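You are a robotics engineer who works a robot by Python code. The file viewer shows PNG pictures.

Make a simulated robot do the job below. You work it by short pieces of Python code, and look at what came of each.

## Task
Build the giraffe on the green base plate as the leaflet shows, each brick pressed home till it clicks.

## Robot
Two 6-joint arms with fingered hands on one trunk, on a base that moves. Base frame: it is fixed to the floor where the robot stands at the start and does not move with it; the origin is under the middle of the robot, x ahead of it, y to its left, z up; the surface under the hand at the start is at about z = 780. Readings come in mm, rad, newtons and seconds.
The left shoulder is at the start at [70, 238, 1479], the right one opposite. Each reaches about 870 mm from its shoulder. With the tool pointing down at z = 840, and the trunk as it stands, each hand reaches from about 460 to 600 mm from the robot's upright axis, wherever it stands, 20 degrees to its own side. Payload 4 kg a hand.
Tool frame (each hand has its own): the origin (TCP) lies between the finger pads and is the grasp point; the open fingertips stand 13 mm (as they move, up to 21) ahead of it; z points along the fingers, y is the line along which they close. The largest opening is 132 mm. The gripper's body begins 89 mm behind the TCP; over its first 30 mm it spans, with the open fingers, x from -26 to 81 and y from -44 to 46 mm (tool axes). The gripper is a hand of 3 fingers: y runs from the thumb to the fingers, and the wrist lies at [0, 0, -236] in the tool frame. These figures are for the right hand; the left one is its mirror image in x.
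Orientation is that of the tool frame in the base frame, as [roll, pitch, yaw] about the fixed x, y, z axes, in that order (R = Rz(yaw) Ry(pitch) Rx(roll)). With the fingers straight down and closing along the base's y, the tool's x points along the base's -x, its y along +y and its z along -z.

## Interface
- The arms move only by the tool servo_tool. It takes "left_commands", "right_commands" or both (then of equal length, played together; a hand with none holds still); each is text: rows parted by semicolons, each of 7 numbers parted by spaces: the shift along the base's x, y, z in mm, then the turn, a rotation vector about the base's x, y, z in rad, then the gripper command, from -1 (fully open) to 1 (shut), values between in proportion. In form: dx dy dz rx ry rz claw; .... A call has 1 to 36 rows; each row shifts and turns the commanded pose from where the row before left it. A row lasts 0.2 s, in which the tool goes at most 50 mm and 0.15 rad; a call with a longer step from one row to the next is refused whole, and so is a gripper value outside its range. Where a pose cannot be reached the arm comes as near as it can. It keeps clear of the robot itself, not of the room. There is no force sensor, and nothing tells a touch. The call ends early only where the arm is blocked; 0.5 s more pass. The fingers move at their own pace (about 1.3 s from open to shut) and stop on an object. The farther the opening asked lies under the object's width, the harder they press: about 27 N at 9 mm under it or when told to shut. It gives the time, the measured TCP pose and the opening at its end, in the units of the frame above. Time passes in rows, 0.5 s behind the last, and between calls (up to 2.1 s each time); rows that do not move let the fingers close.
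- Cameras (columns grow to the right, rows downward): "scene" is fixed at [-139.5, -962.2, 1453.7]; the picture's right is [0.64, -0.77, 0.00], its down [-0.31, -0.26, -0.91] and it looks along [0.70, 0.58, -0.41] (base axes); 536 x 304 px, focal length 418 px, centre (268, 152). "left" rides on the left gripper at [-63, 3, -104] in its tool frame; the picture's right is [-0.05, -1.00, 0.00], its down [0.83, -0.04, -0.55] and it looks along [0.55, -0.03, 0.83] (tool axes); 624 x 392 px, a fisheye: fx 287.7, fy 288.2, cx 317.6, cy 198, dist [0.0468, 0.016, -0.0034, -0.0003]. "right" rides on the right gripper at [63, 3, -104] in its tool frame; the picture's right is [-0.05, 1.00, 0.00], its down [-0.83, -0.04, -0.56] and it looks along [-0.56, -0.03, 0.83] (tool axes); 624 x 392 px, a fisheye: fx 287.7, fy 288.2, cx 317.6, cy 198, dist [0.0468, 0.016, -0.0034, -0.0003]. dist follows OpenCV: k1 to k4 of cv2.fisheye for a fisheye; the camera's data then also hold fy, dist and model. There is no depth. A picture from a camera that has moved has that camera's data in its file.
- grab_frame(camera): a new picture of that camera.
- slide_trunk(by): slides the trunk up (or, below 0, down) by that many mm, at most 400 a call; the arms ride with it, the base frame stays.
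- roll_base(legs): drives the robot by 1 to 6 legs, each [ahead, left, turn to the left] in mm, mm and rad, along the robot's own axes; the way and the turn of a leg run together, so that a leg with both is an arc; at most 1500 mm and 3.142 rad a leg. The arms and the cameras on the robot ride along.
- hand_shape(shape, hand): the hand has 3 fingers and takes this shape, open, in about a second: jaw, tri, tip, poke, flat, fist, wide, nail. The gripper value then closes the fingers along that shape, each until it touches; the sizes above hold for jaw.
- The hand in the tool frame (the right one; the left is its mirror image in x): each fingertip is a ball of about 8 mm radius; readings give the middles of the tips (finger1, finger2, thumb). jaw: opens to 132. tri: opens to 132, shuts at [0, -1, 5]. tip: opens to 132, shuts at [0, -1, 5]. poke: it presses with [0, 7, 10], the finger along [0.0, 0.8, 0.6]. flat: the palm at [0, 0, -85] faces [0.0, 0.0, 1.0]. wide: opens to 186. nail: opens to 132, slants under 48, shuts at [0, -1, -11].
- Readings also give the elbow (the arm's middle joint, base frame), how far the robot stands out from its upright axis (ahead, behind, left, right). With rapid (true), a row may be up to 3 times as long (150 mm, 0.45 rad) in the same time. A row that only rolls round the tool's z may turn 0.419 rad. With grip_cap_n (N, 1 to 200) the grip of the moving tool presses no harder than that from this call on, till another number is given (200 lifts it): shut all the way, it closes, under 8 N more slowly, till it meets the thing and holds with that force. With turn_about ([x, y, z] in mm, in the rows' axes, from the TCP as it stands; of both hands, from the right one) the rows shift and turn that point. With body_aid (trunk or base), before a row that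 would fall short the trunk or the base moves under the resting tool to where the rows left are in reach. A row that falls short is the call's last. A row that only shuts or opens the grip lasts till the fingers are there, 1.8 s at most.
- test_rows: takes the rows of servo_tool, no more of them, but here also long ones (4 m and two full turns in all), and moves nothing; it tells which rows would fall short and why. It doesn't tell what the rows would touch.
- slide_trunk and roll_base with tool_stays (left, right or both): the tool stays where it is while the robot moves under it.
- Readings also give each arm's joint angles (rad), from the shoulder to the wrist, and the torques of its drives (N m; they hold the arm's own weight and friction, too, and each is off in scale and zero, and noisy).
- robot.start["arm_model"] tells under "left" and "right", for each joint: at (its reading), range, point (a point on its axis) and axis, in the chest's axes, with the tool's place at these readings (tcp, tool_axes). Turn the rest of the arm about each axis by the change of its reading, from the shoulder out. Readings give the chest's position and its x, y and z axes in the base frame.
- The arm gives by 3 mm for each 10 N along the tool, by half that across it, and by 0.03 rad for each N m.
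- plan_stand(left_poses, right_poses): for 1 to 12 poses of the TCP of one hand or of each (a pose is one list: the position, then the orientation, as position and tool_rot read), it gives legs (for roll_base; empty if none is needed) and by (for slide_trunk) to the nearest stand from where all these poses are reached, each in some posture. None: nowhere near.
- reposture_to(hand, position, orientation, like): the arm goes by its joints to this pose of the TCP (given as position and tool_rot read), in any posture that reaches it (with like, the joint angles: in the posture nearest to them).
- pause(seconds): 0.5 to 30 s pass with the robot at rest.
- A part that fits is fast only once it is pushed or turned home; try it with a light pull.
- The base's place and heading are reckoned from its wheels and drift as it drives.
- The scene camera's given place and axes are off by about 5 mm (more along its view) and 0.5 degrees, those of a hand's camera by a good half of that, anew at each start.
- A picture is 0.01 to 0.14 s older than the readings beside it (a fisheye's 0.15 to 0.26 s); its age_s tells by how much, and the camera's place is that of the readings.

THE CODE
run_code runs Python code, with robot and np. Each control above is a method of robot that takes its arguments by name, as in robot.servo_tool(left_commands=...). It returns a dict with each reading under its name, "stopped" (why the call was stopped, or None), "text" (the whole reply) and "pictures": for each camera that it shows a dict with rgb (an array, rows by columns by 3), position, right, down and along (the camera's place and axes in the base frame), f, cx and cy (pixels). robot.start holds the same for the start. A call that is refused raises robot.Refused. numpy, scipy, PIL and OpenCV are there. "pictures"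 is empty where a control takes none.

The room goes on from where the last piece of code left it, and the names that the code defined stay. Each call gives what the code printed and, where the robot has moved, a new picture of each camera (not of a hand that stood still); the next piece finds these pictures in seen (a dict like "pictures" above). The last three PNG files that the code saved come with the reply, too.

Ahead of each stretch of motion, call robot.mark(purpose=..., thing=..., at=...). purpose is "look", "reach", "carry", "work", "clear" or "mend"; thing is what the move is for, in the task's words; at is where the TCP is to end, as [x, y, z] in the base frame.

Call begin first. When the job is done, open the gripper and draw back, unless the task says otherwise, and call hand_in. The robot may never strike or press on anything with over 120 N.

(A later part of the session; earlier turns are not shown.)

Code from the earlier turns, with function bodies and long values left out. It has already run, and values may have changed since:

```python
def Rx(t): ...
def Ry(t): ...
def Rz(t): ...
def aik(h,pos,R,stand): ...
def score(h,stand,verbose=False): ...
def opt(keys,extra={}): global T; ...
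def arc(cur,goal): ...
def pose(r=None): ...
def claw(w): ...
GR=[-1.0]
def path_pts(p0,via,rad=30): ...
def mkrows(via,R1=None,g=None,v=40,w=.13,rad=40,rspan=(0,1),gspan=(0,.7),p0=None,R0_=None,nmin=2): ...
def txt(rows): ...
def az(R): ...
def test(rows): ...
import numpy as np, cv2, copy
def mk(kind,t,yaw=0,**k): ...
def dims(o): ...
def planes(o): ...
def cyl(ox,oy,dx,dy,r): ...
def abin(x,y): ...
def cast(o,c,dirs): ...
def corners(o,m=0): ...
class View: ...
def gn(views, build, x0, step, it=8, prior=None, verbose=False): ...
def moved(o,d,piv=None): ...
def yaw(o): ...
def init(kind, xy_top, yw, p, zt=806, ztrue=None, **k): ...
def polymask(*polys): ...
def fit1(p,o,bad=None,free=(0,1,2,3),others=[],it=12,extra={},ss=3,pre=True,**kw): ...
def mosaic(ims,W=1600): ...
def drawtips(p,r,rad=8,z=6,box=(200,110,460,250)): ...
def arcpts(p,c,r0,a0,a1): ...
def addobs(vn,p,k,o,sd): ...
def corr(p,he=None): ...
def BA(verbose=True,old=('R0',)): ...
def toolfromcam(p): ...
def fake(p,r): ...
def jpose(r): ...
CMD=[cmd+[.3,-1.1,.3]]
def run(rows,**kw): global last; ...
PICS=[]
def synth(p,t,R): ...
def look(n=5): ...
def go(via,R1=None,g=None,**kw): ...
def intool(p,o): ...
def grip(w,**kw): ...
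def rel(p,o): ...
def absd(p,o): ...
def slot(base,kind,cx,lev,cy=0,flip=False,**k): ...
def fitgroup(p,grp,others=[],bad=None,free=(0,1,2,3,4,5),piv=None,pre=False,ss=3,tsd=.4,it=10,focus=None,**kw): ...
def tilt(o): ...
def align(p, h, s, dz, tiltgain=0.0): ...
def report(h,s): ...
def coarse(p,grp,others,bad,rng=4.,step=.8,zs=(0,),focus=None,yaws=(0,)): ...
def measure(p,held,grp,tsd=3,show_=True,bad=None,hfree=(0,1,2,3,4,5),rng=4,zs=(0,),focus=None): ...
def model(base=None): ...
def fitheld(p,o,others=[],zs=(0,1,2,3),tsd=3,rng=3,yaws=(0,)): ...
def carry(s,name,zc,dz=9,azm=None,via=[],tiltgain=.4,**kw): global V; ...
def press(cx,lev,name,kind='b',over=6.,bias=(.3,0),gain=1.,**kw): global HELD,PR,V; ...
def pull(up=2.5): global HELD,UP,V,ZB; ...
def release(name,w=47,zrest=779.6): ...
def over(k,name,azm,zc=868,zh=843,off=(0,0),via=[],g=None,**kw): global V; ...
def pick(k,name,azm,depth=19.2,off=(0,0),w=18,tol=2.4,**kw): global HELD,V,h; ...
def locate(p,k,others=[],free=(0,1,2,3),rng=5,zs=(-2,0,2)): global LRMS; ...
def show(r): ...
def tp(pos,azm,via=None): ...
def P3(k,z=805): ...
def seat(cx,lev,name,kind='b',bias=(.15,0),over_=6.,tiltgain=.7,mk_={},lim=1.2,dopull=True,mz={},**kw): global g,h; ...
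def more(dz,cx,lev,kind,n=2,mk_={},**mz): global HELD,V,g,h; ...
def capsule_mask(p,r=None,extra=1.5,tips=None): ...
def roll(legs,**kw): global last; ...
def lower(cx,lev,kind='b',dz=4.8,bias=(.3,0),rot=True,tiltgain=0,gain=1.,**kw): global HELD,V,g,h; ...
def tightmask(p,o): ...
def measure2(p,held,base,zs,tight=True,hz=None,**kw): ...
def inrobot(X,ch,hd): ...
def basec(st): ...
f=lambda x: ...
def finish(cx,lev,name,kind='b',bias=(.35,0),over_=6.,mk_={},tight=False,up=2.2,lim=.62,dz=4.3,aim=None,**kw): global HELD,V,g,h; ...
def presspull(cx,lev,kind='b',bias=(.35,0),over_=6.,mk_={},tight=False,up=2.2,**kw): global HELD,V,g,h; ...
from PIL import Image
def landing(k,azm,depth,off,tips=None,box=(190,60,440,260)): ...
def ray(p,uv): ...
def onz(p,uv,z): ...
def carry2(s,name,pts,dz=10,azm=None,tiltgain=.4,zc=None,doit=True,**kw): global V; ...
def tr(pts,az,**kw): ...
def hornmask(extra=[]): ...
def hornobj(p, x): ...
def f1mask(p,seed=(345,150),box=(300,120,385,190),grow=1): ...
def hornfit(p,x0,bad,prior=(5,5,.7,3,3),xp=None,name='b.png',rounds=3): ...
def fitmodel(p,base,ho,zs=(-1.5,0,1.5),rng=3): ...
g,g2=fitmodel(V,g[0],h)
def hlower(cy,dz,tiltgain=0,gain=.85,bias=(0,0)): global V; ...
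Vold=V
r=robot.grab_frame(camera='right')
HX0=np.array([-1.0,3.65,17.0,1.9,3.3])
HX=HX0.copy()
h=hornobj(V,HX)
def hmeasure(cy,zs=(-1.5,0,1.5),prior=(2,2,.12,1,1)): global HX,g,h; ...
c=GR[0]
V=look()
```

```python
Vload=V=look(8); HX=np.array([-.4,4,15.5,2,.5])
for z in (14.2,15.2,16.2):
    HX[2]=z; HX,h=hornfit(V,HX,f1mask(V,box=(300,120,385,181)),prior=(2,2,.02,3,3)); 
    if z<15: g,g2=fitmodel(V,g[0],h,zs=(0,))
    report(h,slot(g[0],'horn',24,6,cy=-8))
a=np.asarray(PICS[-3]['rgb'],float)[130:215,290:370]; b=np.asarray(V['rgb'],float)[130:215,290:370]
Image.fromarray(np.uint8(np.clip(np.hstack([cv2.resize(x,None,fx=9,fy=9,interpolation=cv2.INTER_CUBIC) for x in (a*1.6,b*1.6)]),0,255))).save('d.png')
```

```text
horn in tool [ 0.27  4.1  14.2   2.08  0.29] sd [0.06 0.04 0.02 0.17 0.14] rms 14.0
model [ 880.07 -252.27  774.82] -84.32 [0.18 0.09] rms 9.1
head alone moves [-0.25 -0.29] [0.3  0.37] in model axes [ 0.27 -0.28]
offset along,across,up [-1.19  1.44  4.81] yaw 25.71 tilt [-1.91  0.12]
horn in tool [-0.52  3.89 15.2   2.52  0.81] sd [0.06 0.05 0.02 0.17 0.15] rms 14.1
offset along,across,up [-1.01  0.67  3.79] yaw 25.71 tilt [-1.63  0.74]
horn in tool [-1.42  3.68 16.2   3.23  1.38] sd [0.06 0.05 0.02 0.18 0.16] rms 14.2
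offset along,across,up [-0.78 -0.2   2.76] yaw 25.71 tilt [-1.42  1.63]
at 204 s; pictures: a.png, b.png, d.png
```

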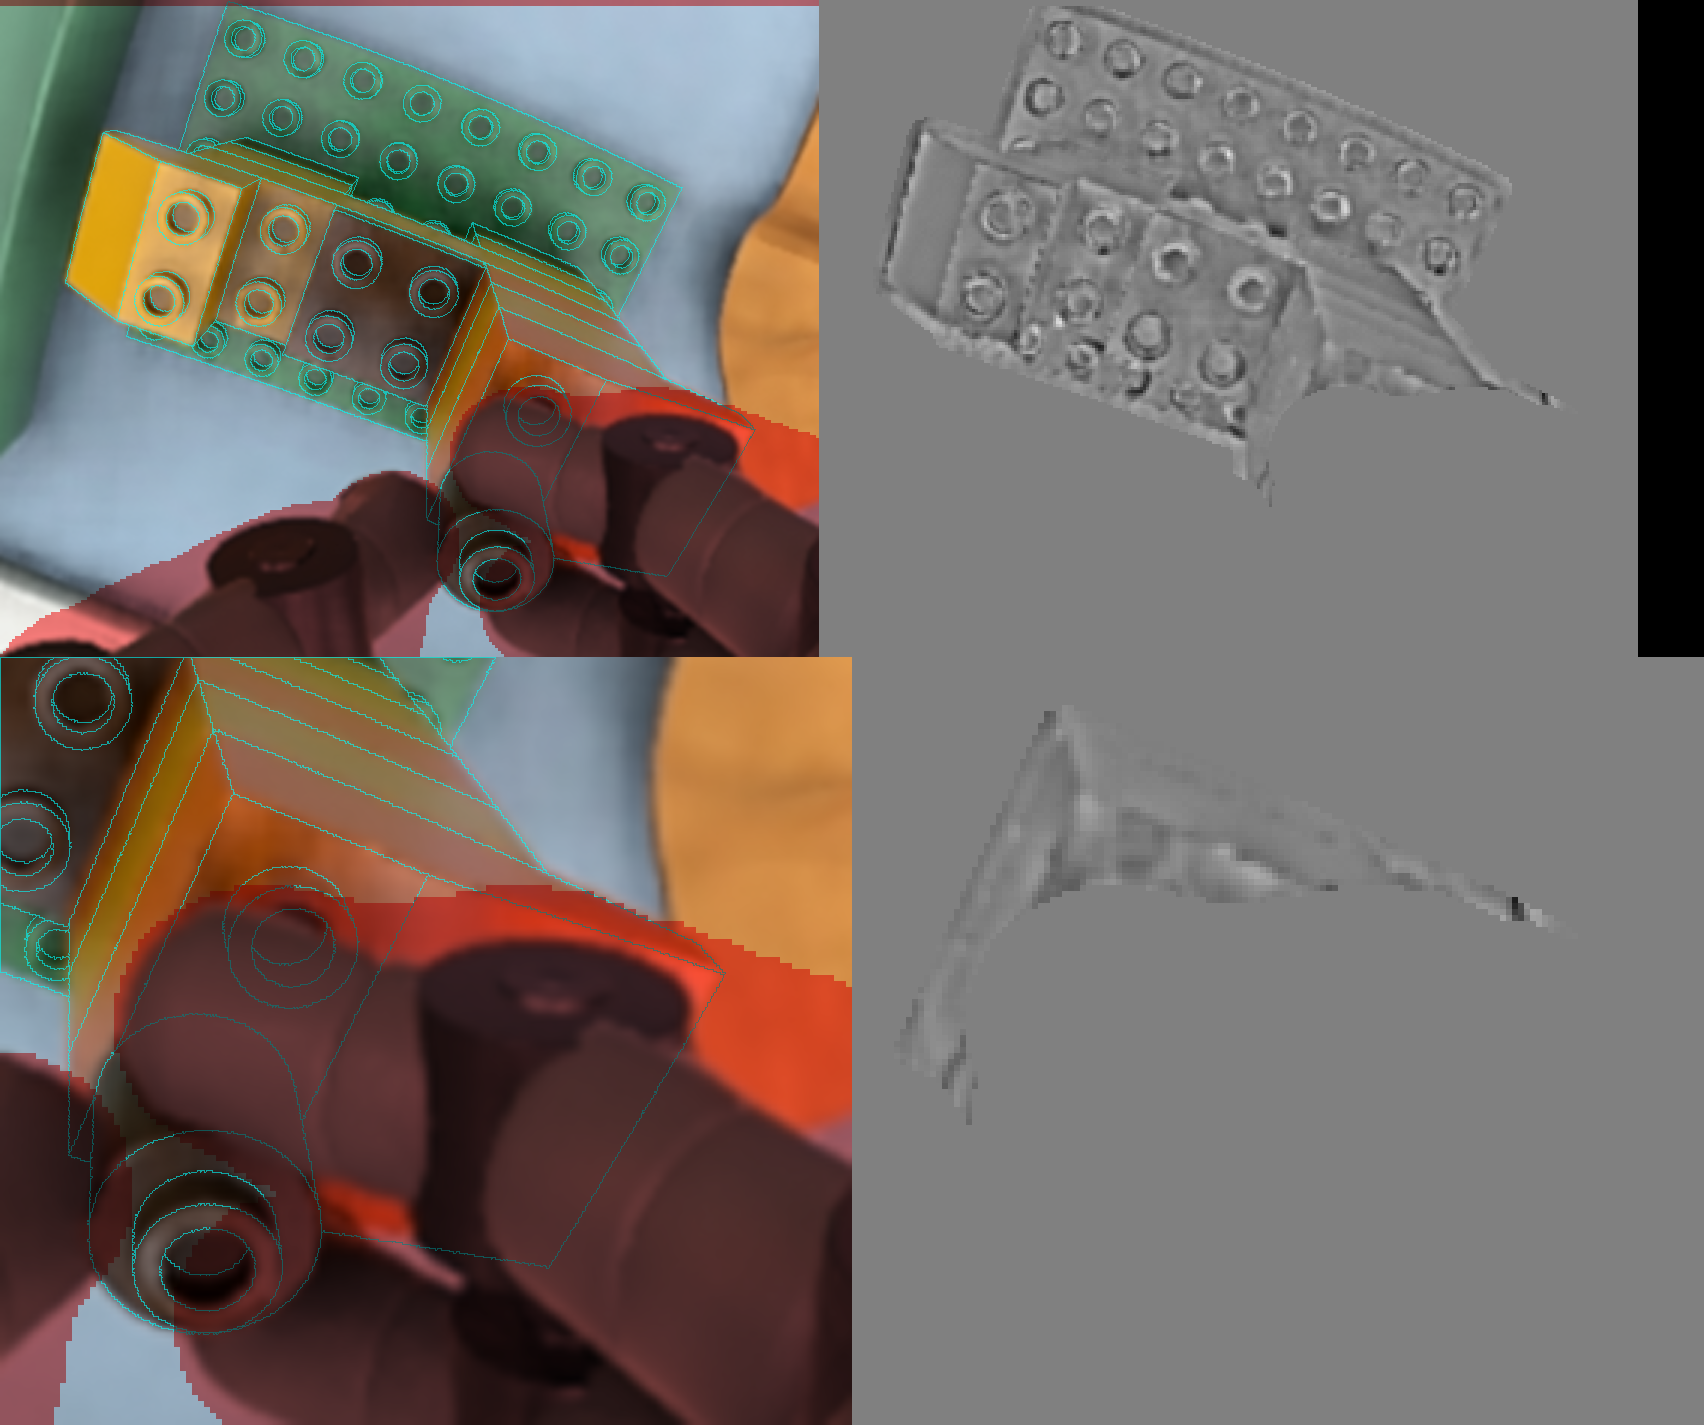

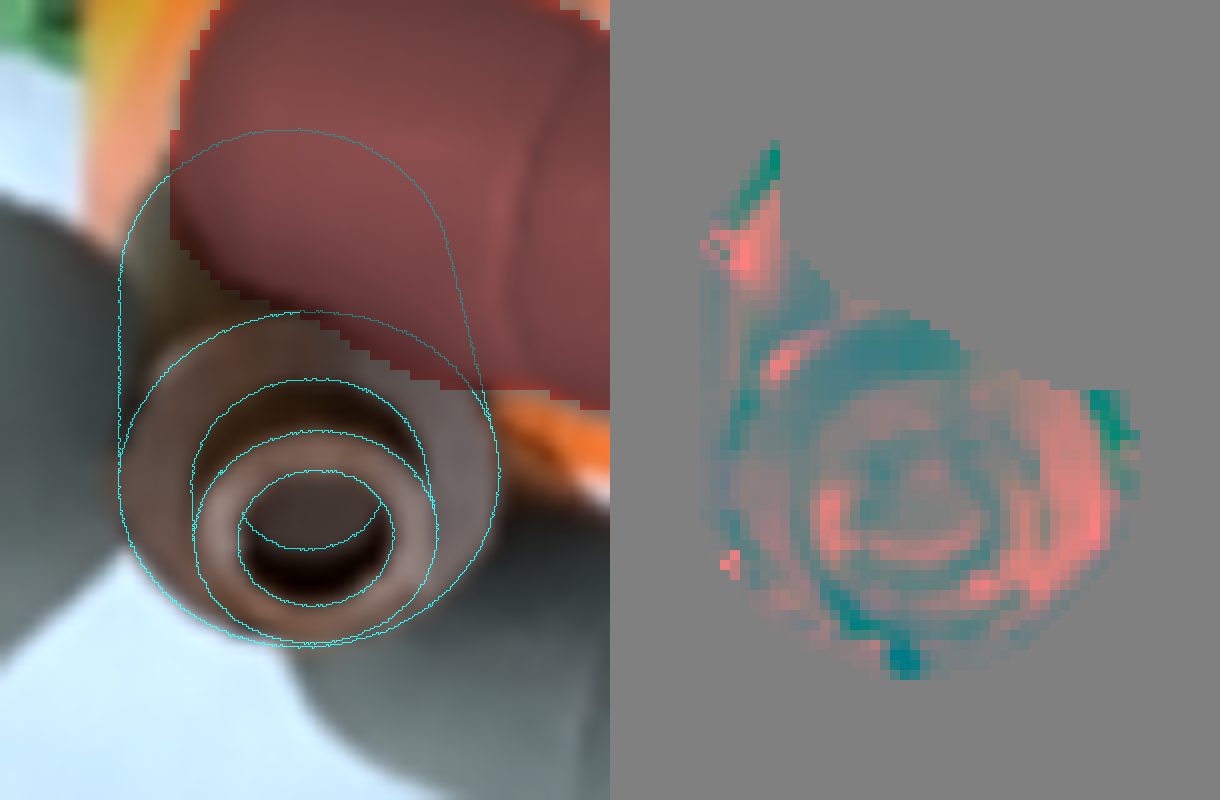

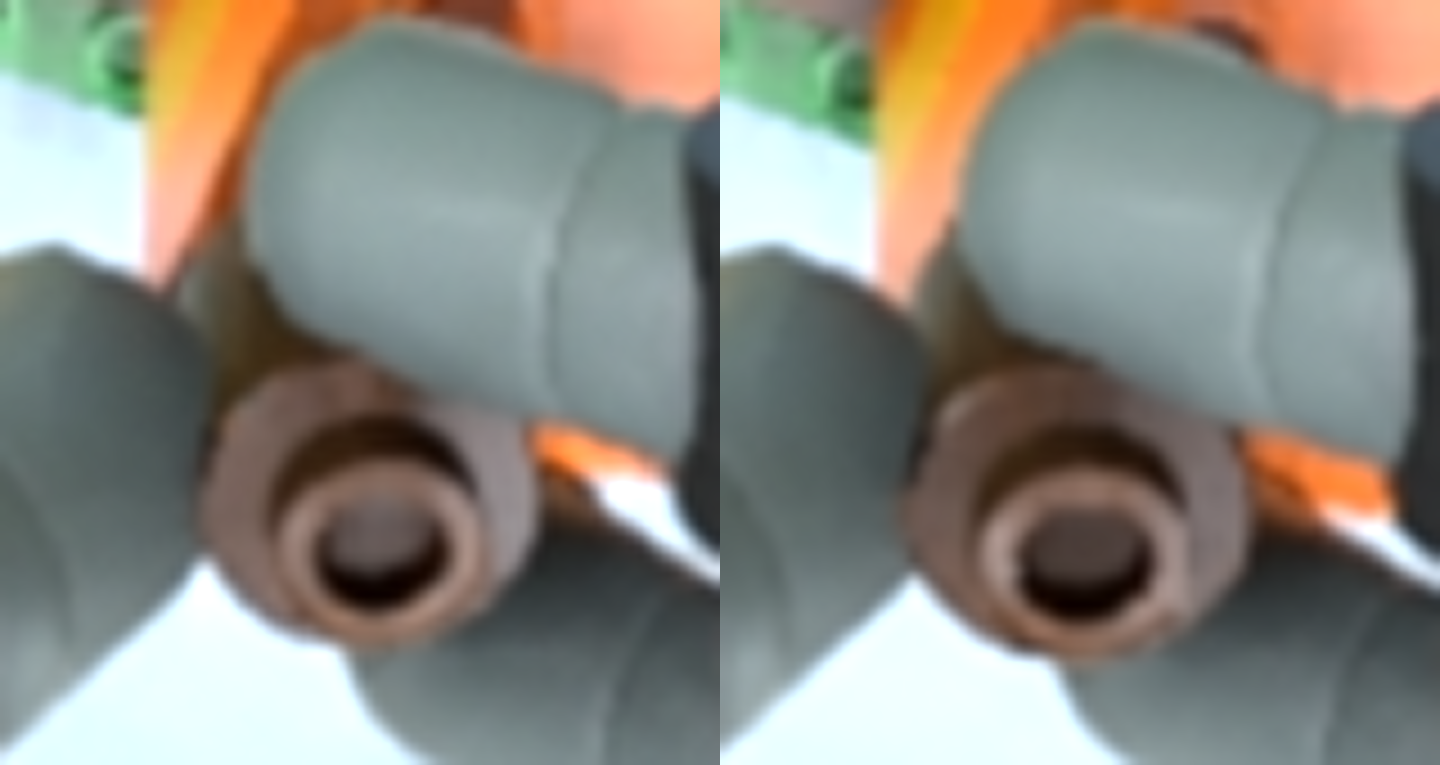

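```python
SD=slot(g[0],'horn',24,6,cy=-8)['t'].copy(); print('slot in the descending state',SD)
HX=np.array([-.6,3.85,15.5,2.5,1.0]); d=SD-hornobj(V,HX)['t']; print(d)
robot.mark(purpose='mend',thing='first brown horn',at=(CMD[0]+[d[0],d[1],11.5]).tolist())
c=GR[0]; run([[0,0,3.5,0,0,0,c],[0,0,4,0,0,0,c],[d[0],d[1],4,0,0,0,c],[0]*6+[c]]); V=look()
g=[dict(g[0],t=np.r_[g[0]['t'][:2],781.])]; e=hmeasure(-8,zs=(-1.5,0,1.5,3),prior=(2,2,1,2,2))
```

```text
slot in the descending state [ 874.87 -276.76  896.47]
[-0.5  -1.06 -3.48]
t 204.5 pos [ 873.5 -274.   926.1] az 31.40 open 5.6 stop None chest z 1441.1 tq [5.55, 14.51, 0.22, 1.77, 0.01, -0.05] tips [[11.7, 8.2, 4.0], [-11.6, 11.0, 3.2], [0.5, -9.7, 3.3]]
   cmd [ 872.88 -272.85  926.82] meas-cmd [ 0.62 -1.15 -0.72]
horn in tool [-0.32  4.32 15.5   2.54  1.22] sd [0.13 0.07 0.17 0.19 0.21] rms 16.8
model [ 879.65 -250.56  781.88] -84.39 [ 0.15 -0.12] rms 9.0
head alone moves [-0.12 -0.17] [0.15 0.18] in model axes [ 0.16 -0.13]
offset along,across,up [1.54 0.77 8.01] yaw 25.66 tilt [-1.2   1.16]
at 205 s; pictures: scene, right, b.png, a.png
```

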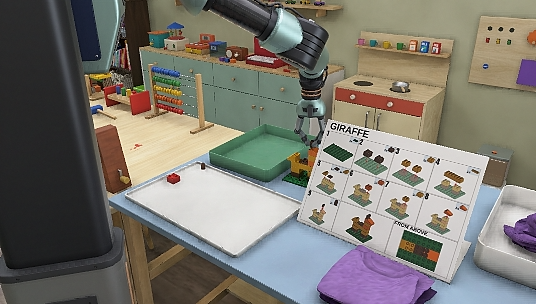

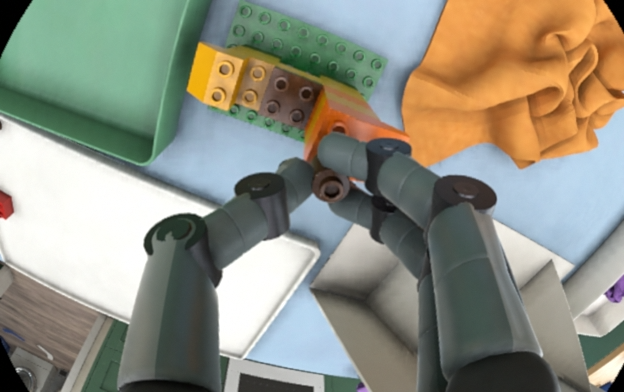

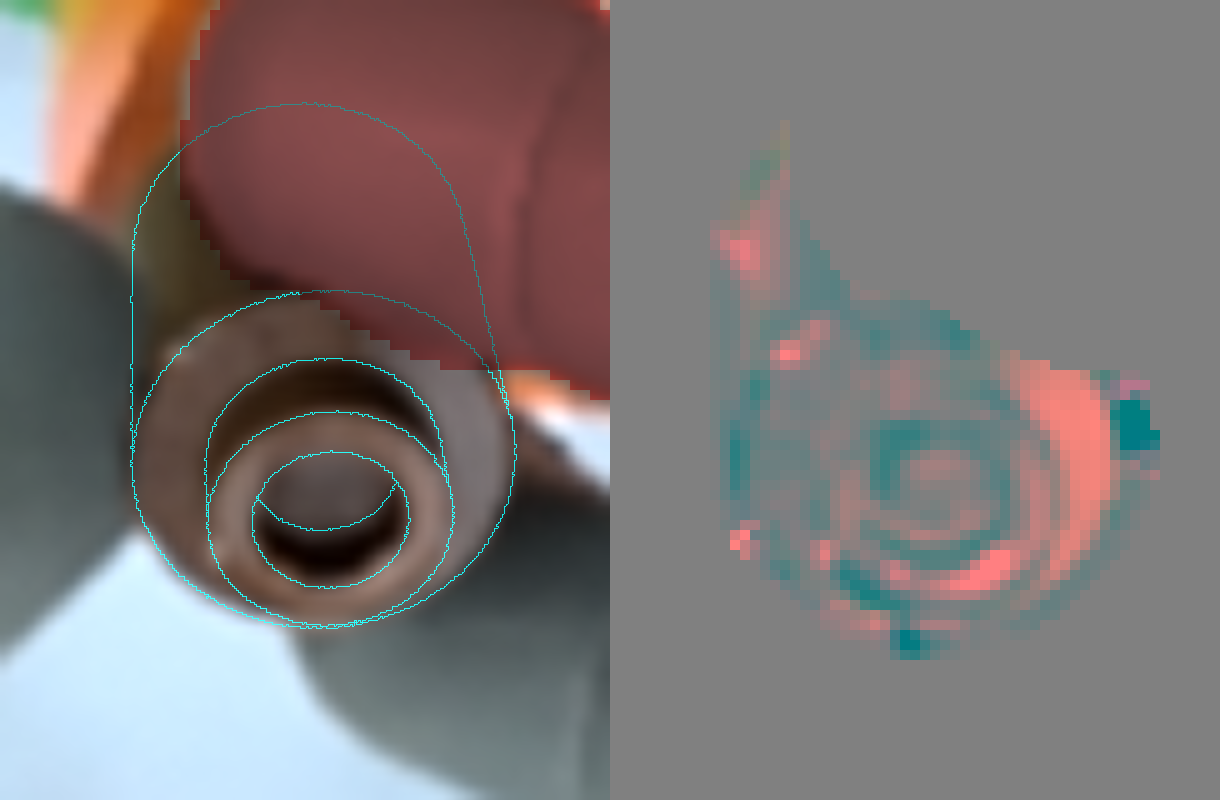

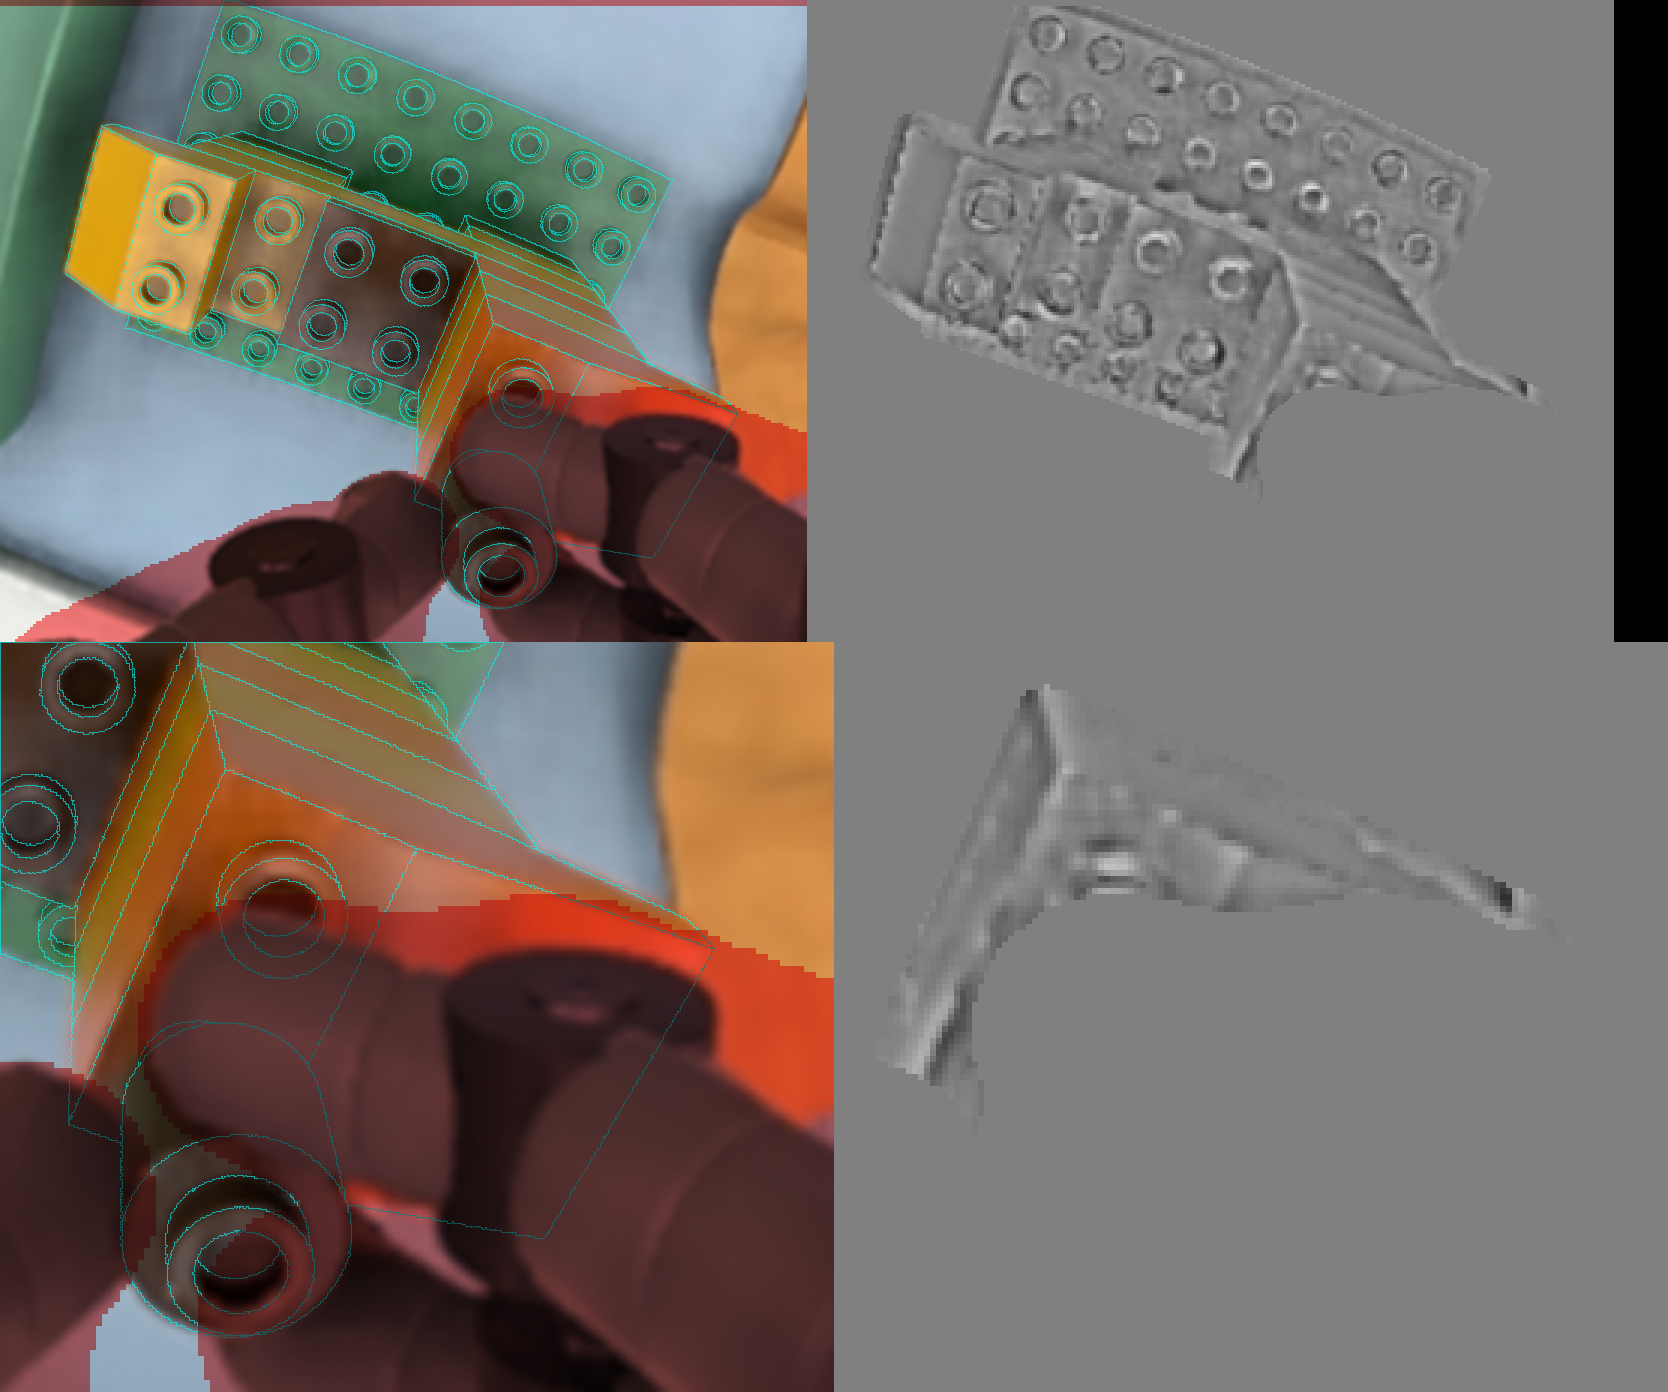

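```python
robot.mark(purpose='mend',thing='first brown horn',at=(CMD[0]+[-.4,0,-4]).tolist())
c=GR[0]; run([[-.4,0,-2,0,0,0,c],[0,0,-2,0,0,0,c],[0]*6+[c]]); V=look(); e=hmeasure(-8,prior=(2,2,.2,1,1))
```

```text
t 205.2 pos [ 873.5 -271.8  922. ] az 31.28 open 5.6 stop None chest z 1441.2 tq [5.49, 14.87, 0.17, 2.09, -0.09, -0.07] tips [[11.7, 8.2, 4.0], [-11.6, 11.0, 3.2], [0.5, -9.7, 3.3]]
   cmd [ 872.48 -272.85  922.82] meas-cmd [ 1.02  1.05 -0.82]
horn in tool [-0.38  4.25 15.64  2.5   1.45] sd [0.11 0.07 0.15 0.18 0.2 ] rms 15.8
model [ 879.67 -251.39  779.3 ] -84.48 [ 0.19 -0.03] rms 9.3
head alone moves [-0.08 -0.03] [0.15 0.18] in model axes [ 0.02 -0.08]
offset along,across,up [0.83 0.25 6.4 ] yaw 25.69 tilt [-0.91  1.28]
at 205 s; pictures: scene, right, b.png, a.png
```

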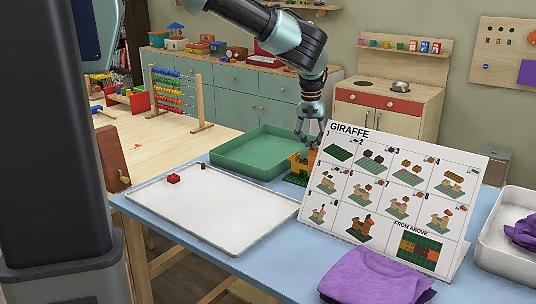

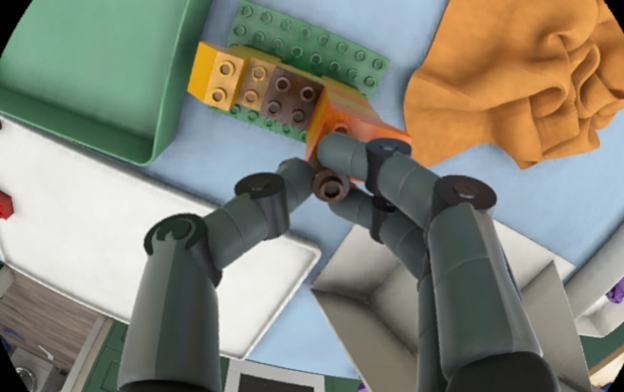

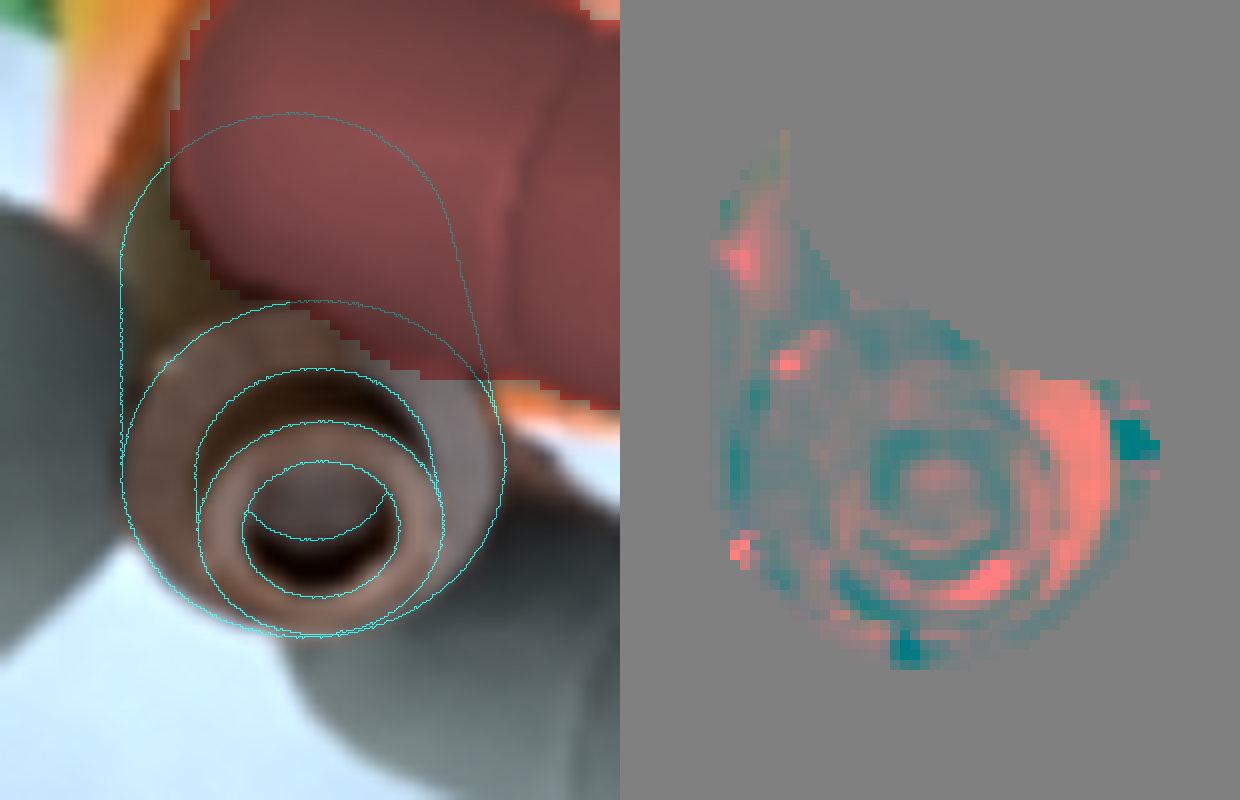

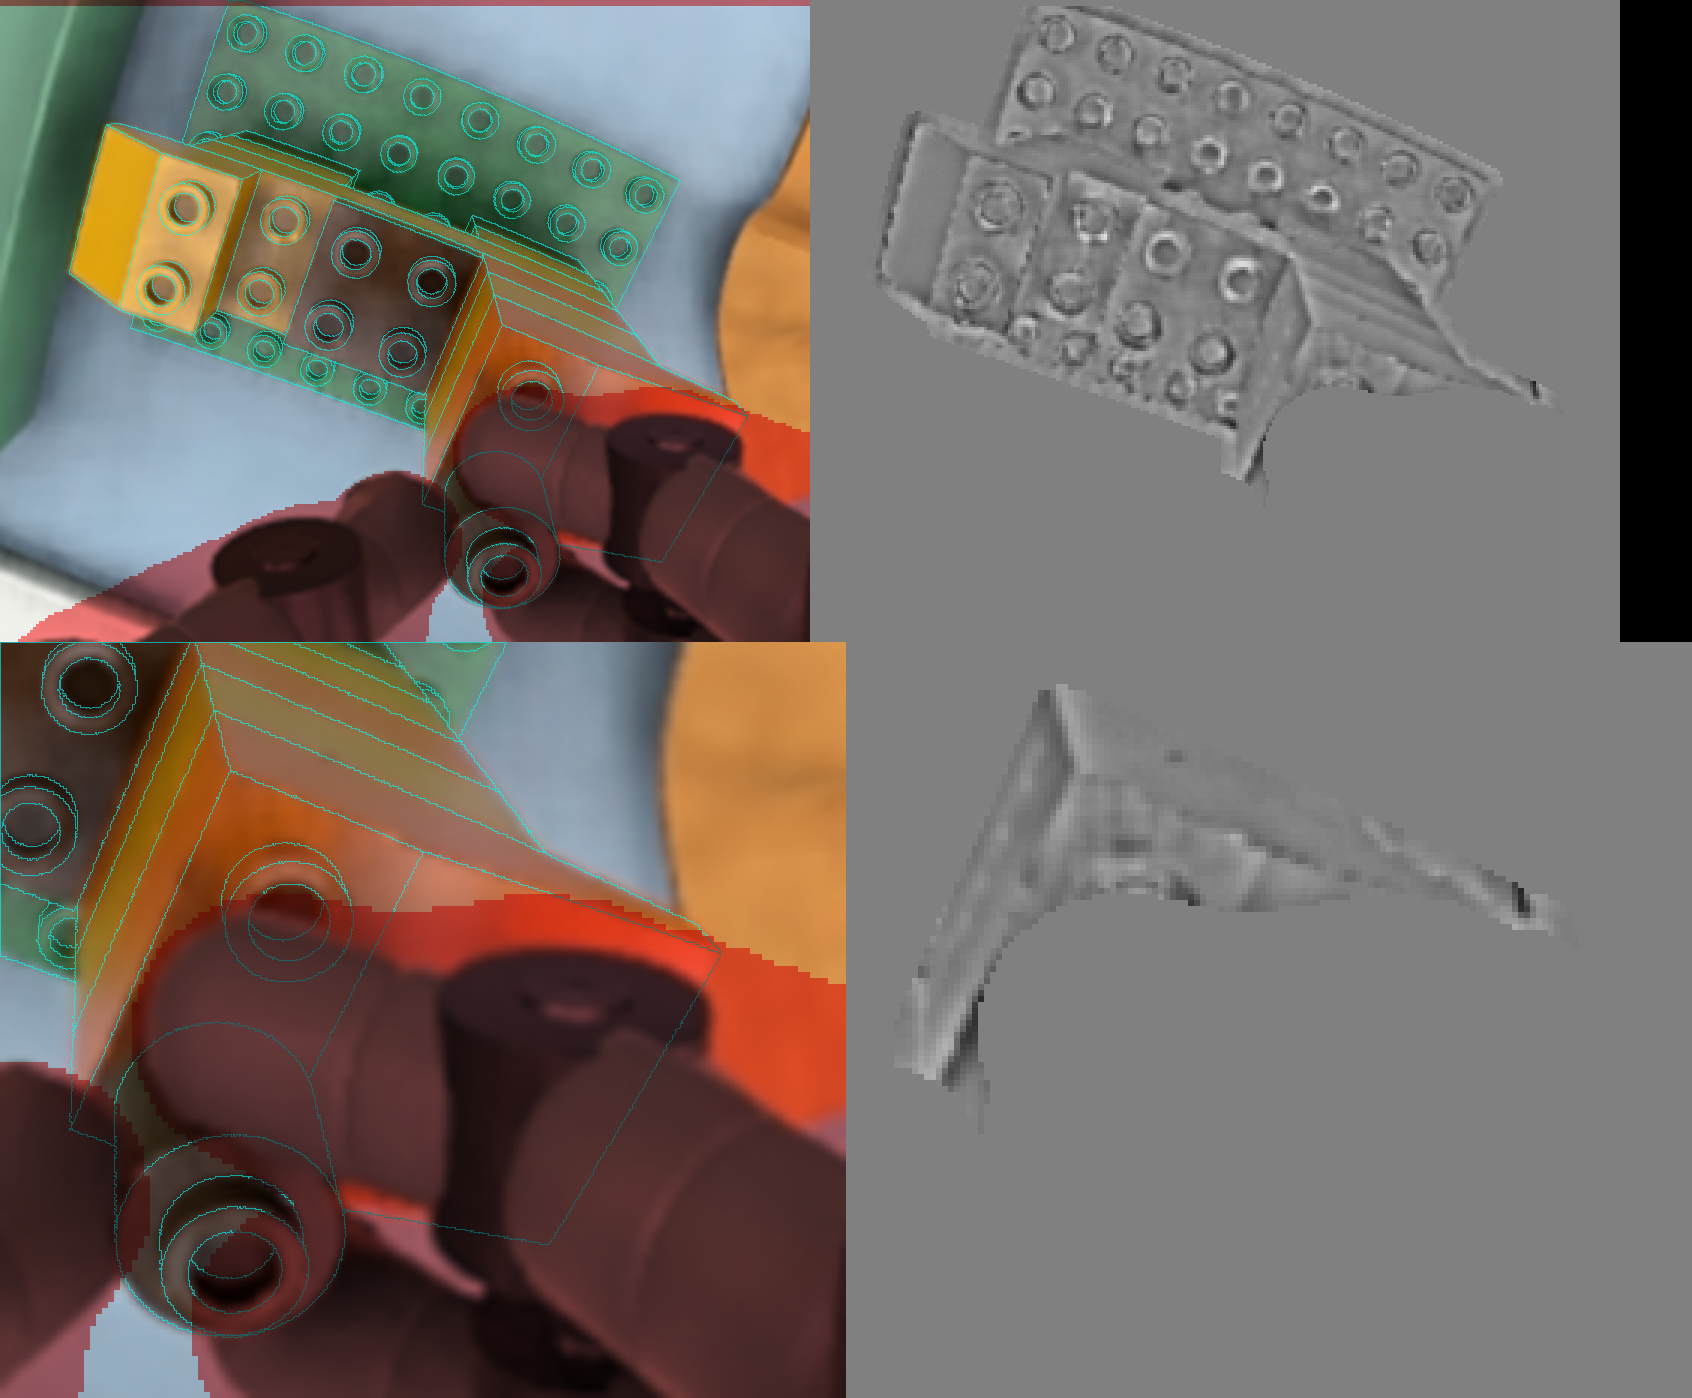

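```python
c=GR[0]; run([[0,0,-1.2,0,0,0,c],[0,0,-1.2,0,0,0,c],[0]*6+[c]]); V=look(); e=hmeasure(-8,prior=(2,2,.2,1,1))
```

```text
t 205.9 pos [ 872.4 -272.5  921.3] az 31.40 open 5.6 stop None chest z 1441.3 tq [4.82, 13.79, 0.12, 1.9, 0.02, -0.18] tips [[11.7, 8.2, 4.0], [-11.6, 11.0, 3.2], [0.5, -9.7, 3.3]]
   cmd [ 872.48 -272.85  920.42] meas-cmd [-0.08  0.35  0.88]
horn in tool [-0.02  3.55 15.62  1.59  3.34] sd [0.12 0.06 0.14 0.18 0.18] rms 16.1
model [ 880.09 -251.78  779.76] -84.71 [ 0.14 -0.04] rms 9.1
head alone moves [-0.18 -0.13] [0.23 0.35] in model axes [ 0.12 -0.19]
offset along,across,up [-0.34  0.14  3.55] yaw 26.01 tilt [1.17 1.22]
at 206 s; pictures: scene, b.png, a.png
```

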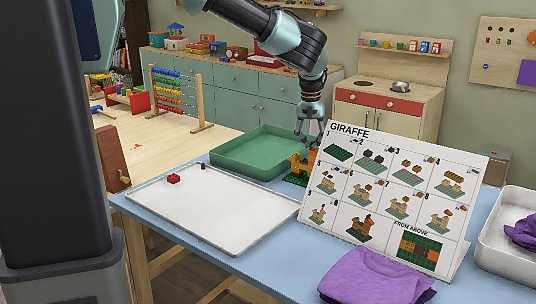

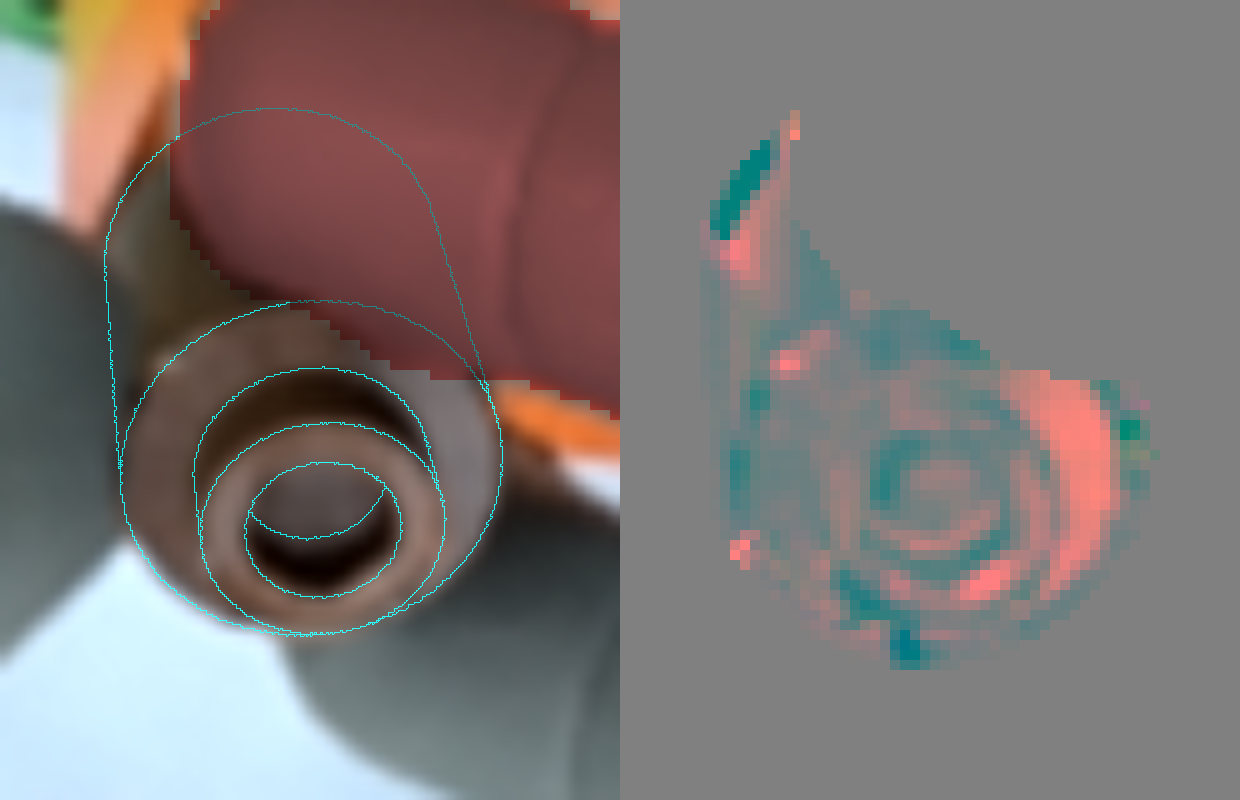

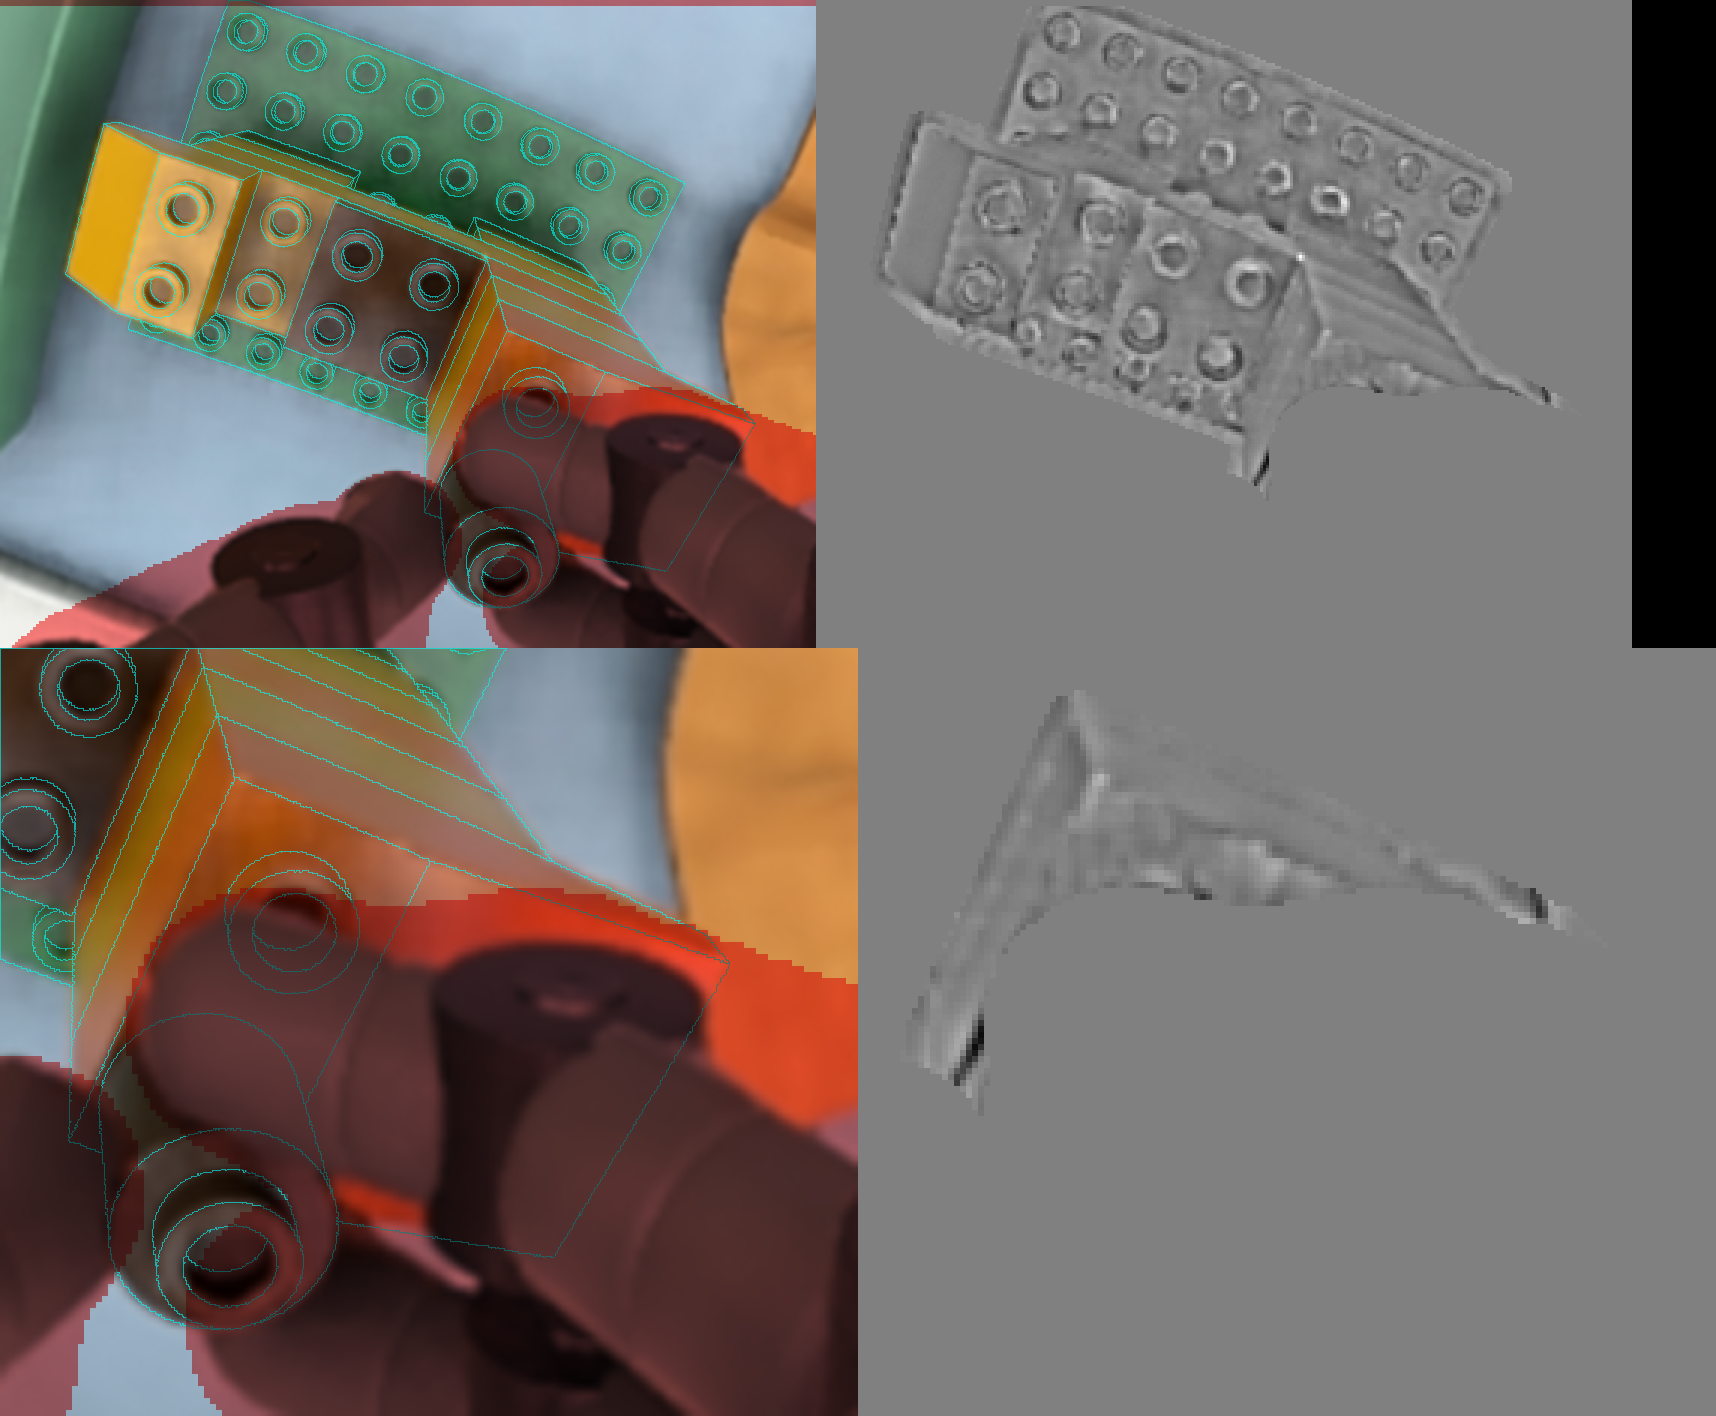

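```python
robot.mark(purpose='work',thing='first brown horn',at=(CMD[0]-[0,0,3.5]).tolist())
HX=np.array([-.38,4.25,15.64,2.5,1.45])
c=GR[0]; run([[0,0,-1.6,0,0,0,c]]*4+[[0]*6+[c]]); V=look(); e=hmeasure(-8,zs=(-4,-2.5,-1,0),prior=(2,2,.7,1,1))
```

```text
t 207.0 pos [ 872.9 -272.2  917.6] az 31.51 open 6.0 stop None chest z 1441.1 tq [3.53, 11.6, 0.15, 1.02, 0.03, 0.09] tips [[11.7, 8.2, 4.0], [-11.6, 11.0, 3.2], [0.5, -9.7, 3.3]]
   cmd [ 872.48 -272.85  914.02] meas-cmd [0.42 0.65 3.58]
horn in tool [-0.58  3.92 15.6   2.42  2.01] sd [0.14 0.05 0.19 0.17 0.17] rms 14.8
model [ 880.2  -251.89  777.16] -84.60 [ 0.17 -0.04] rms 9.3
head alone moves [-0.27 -0.22] [0.27 0.35] in model axes [ 0.19 -0.29]
offset along,across,up [ 0.12 -0.37 -0.21] yaw 25.97 tilt [-0.47  1.24]
at 207 s; pictures: scene, right, b.png, a.png
```

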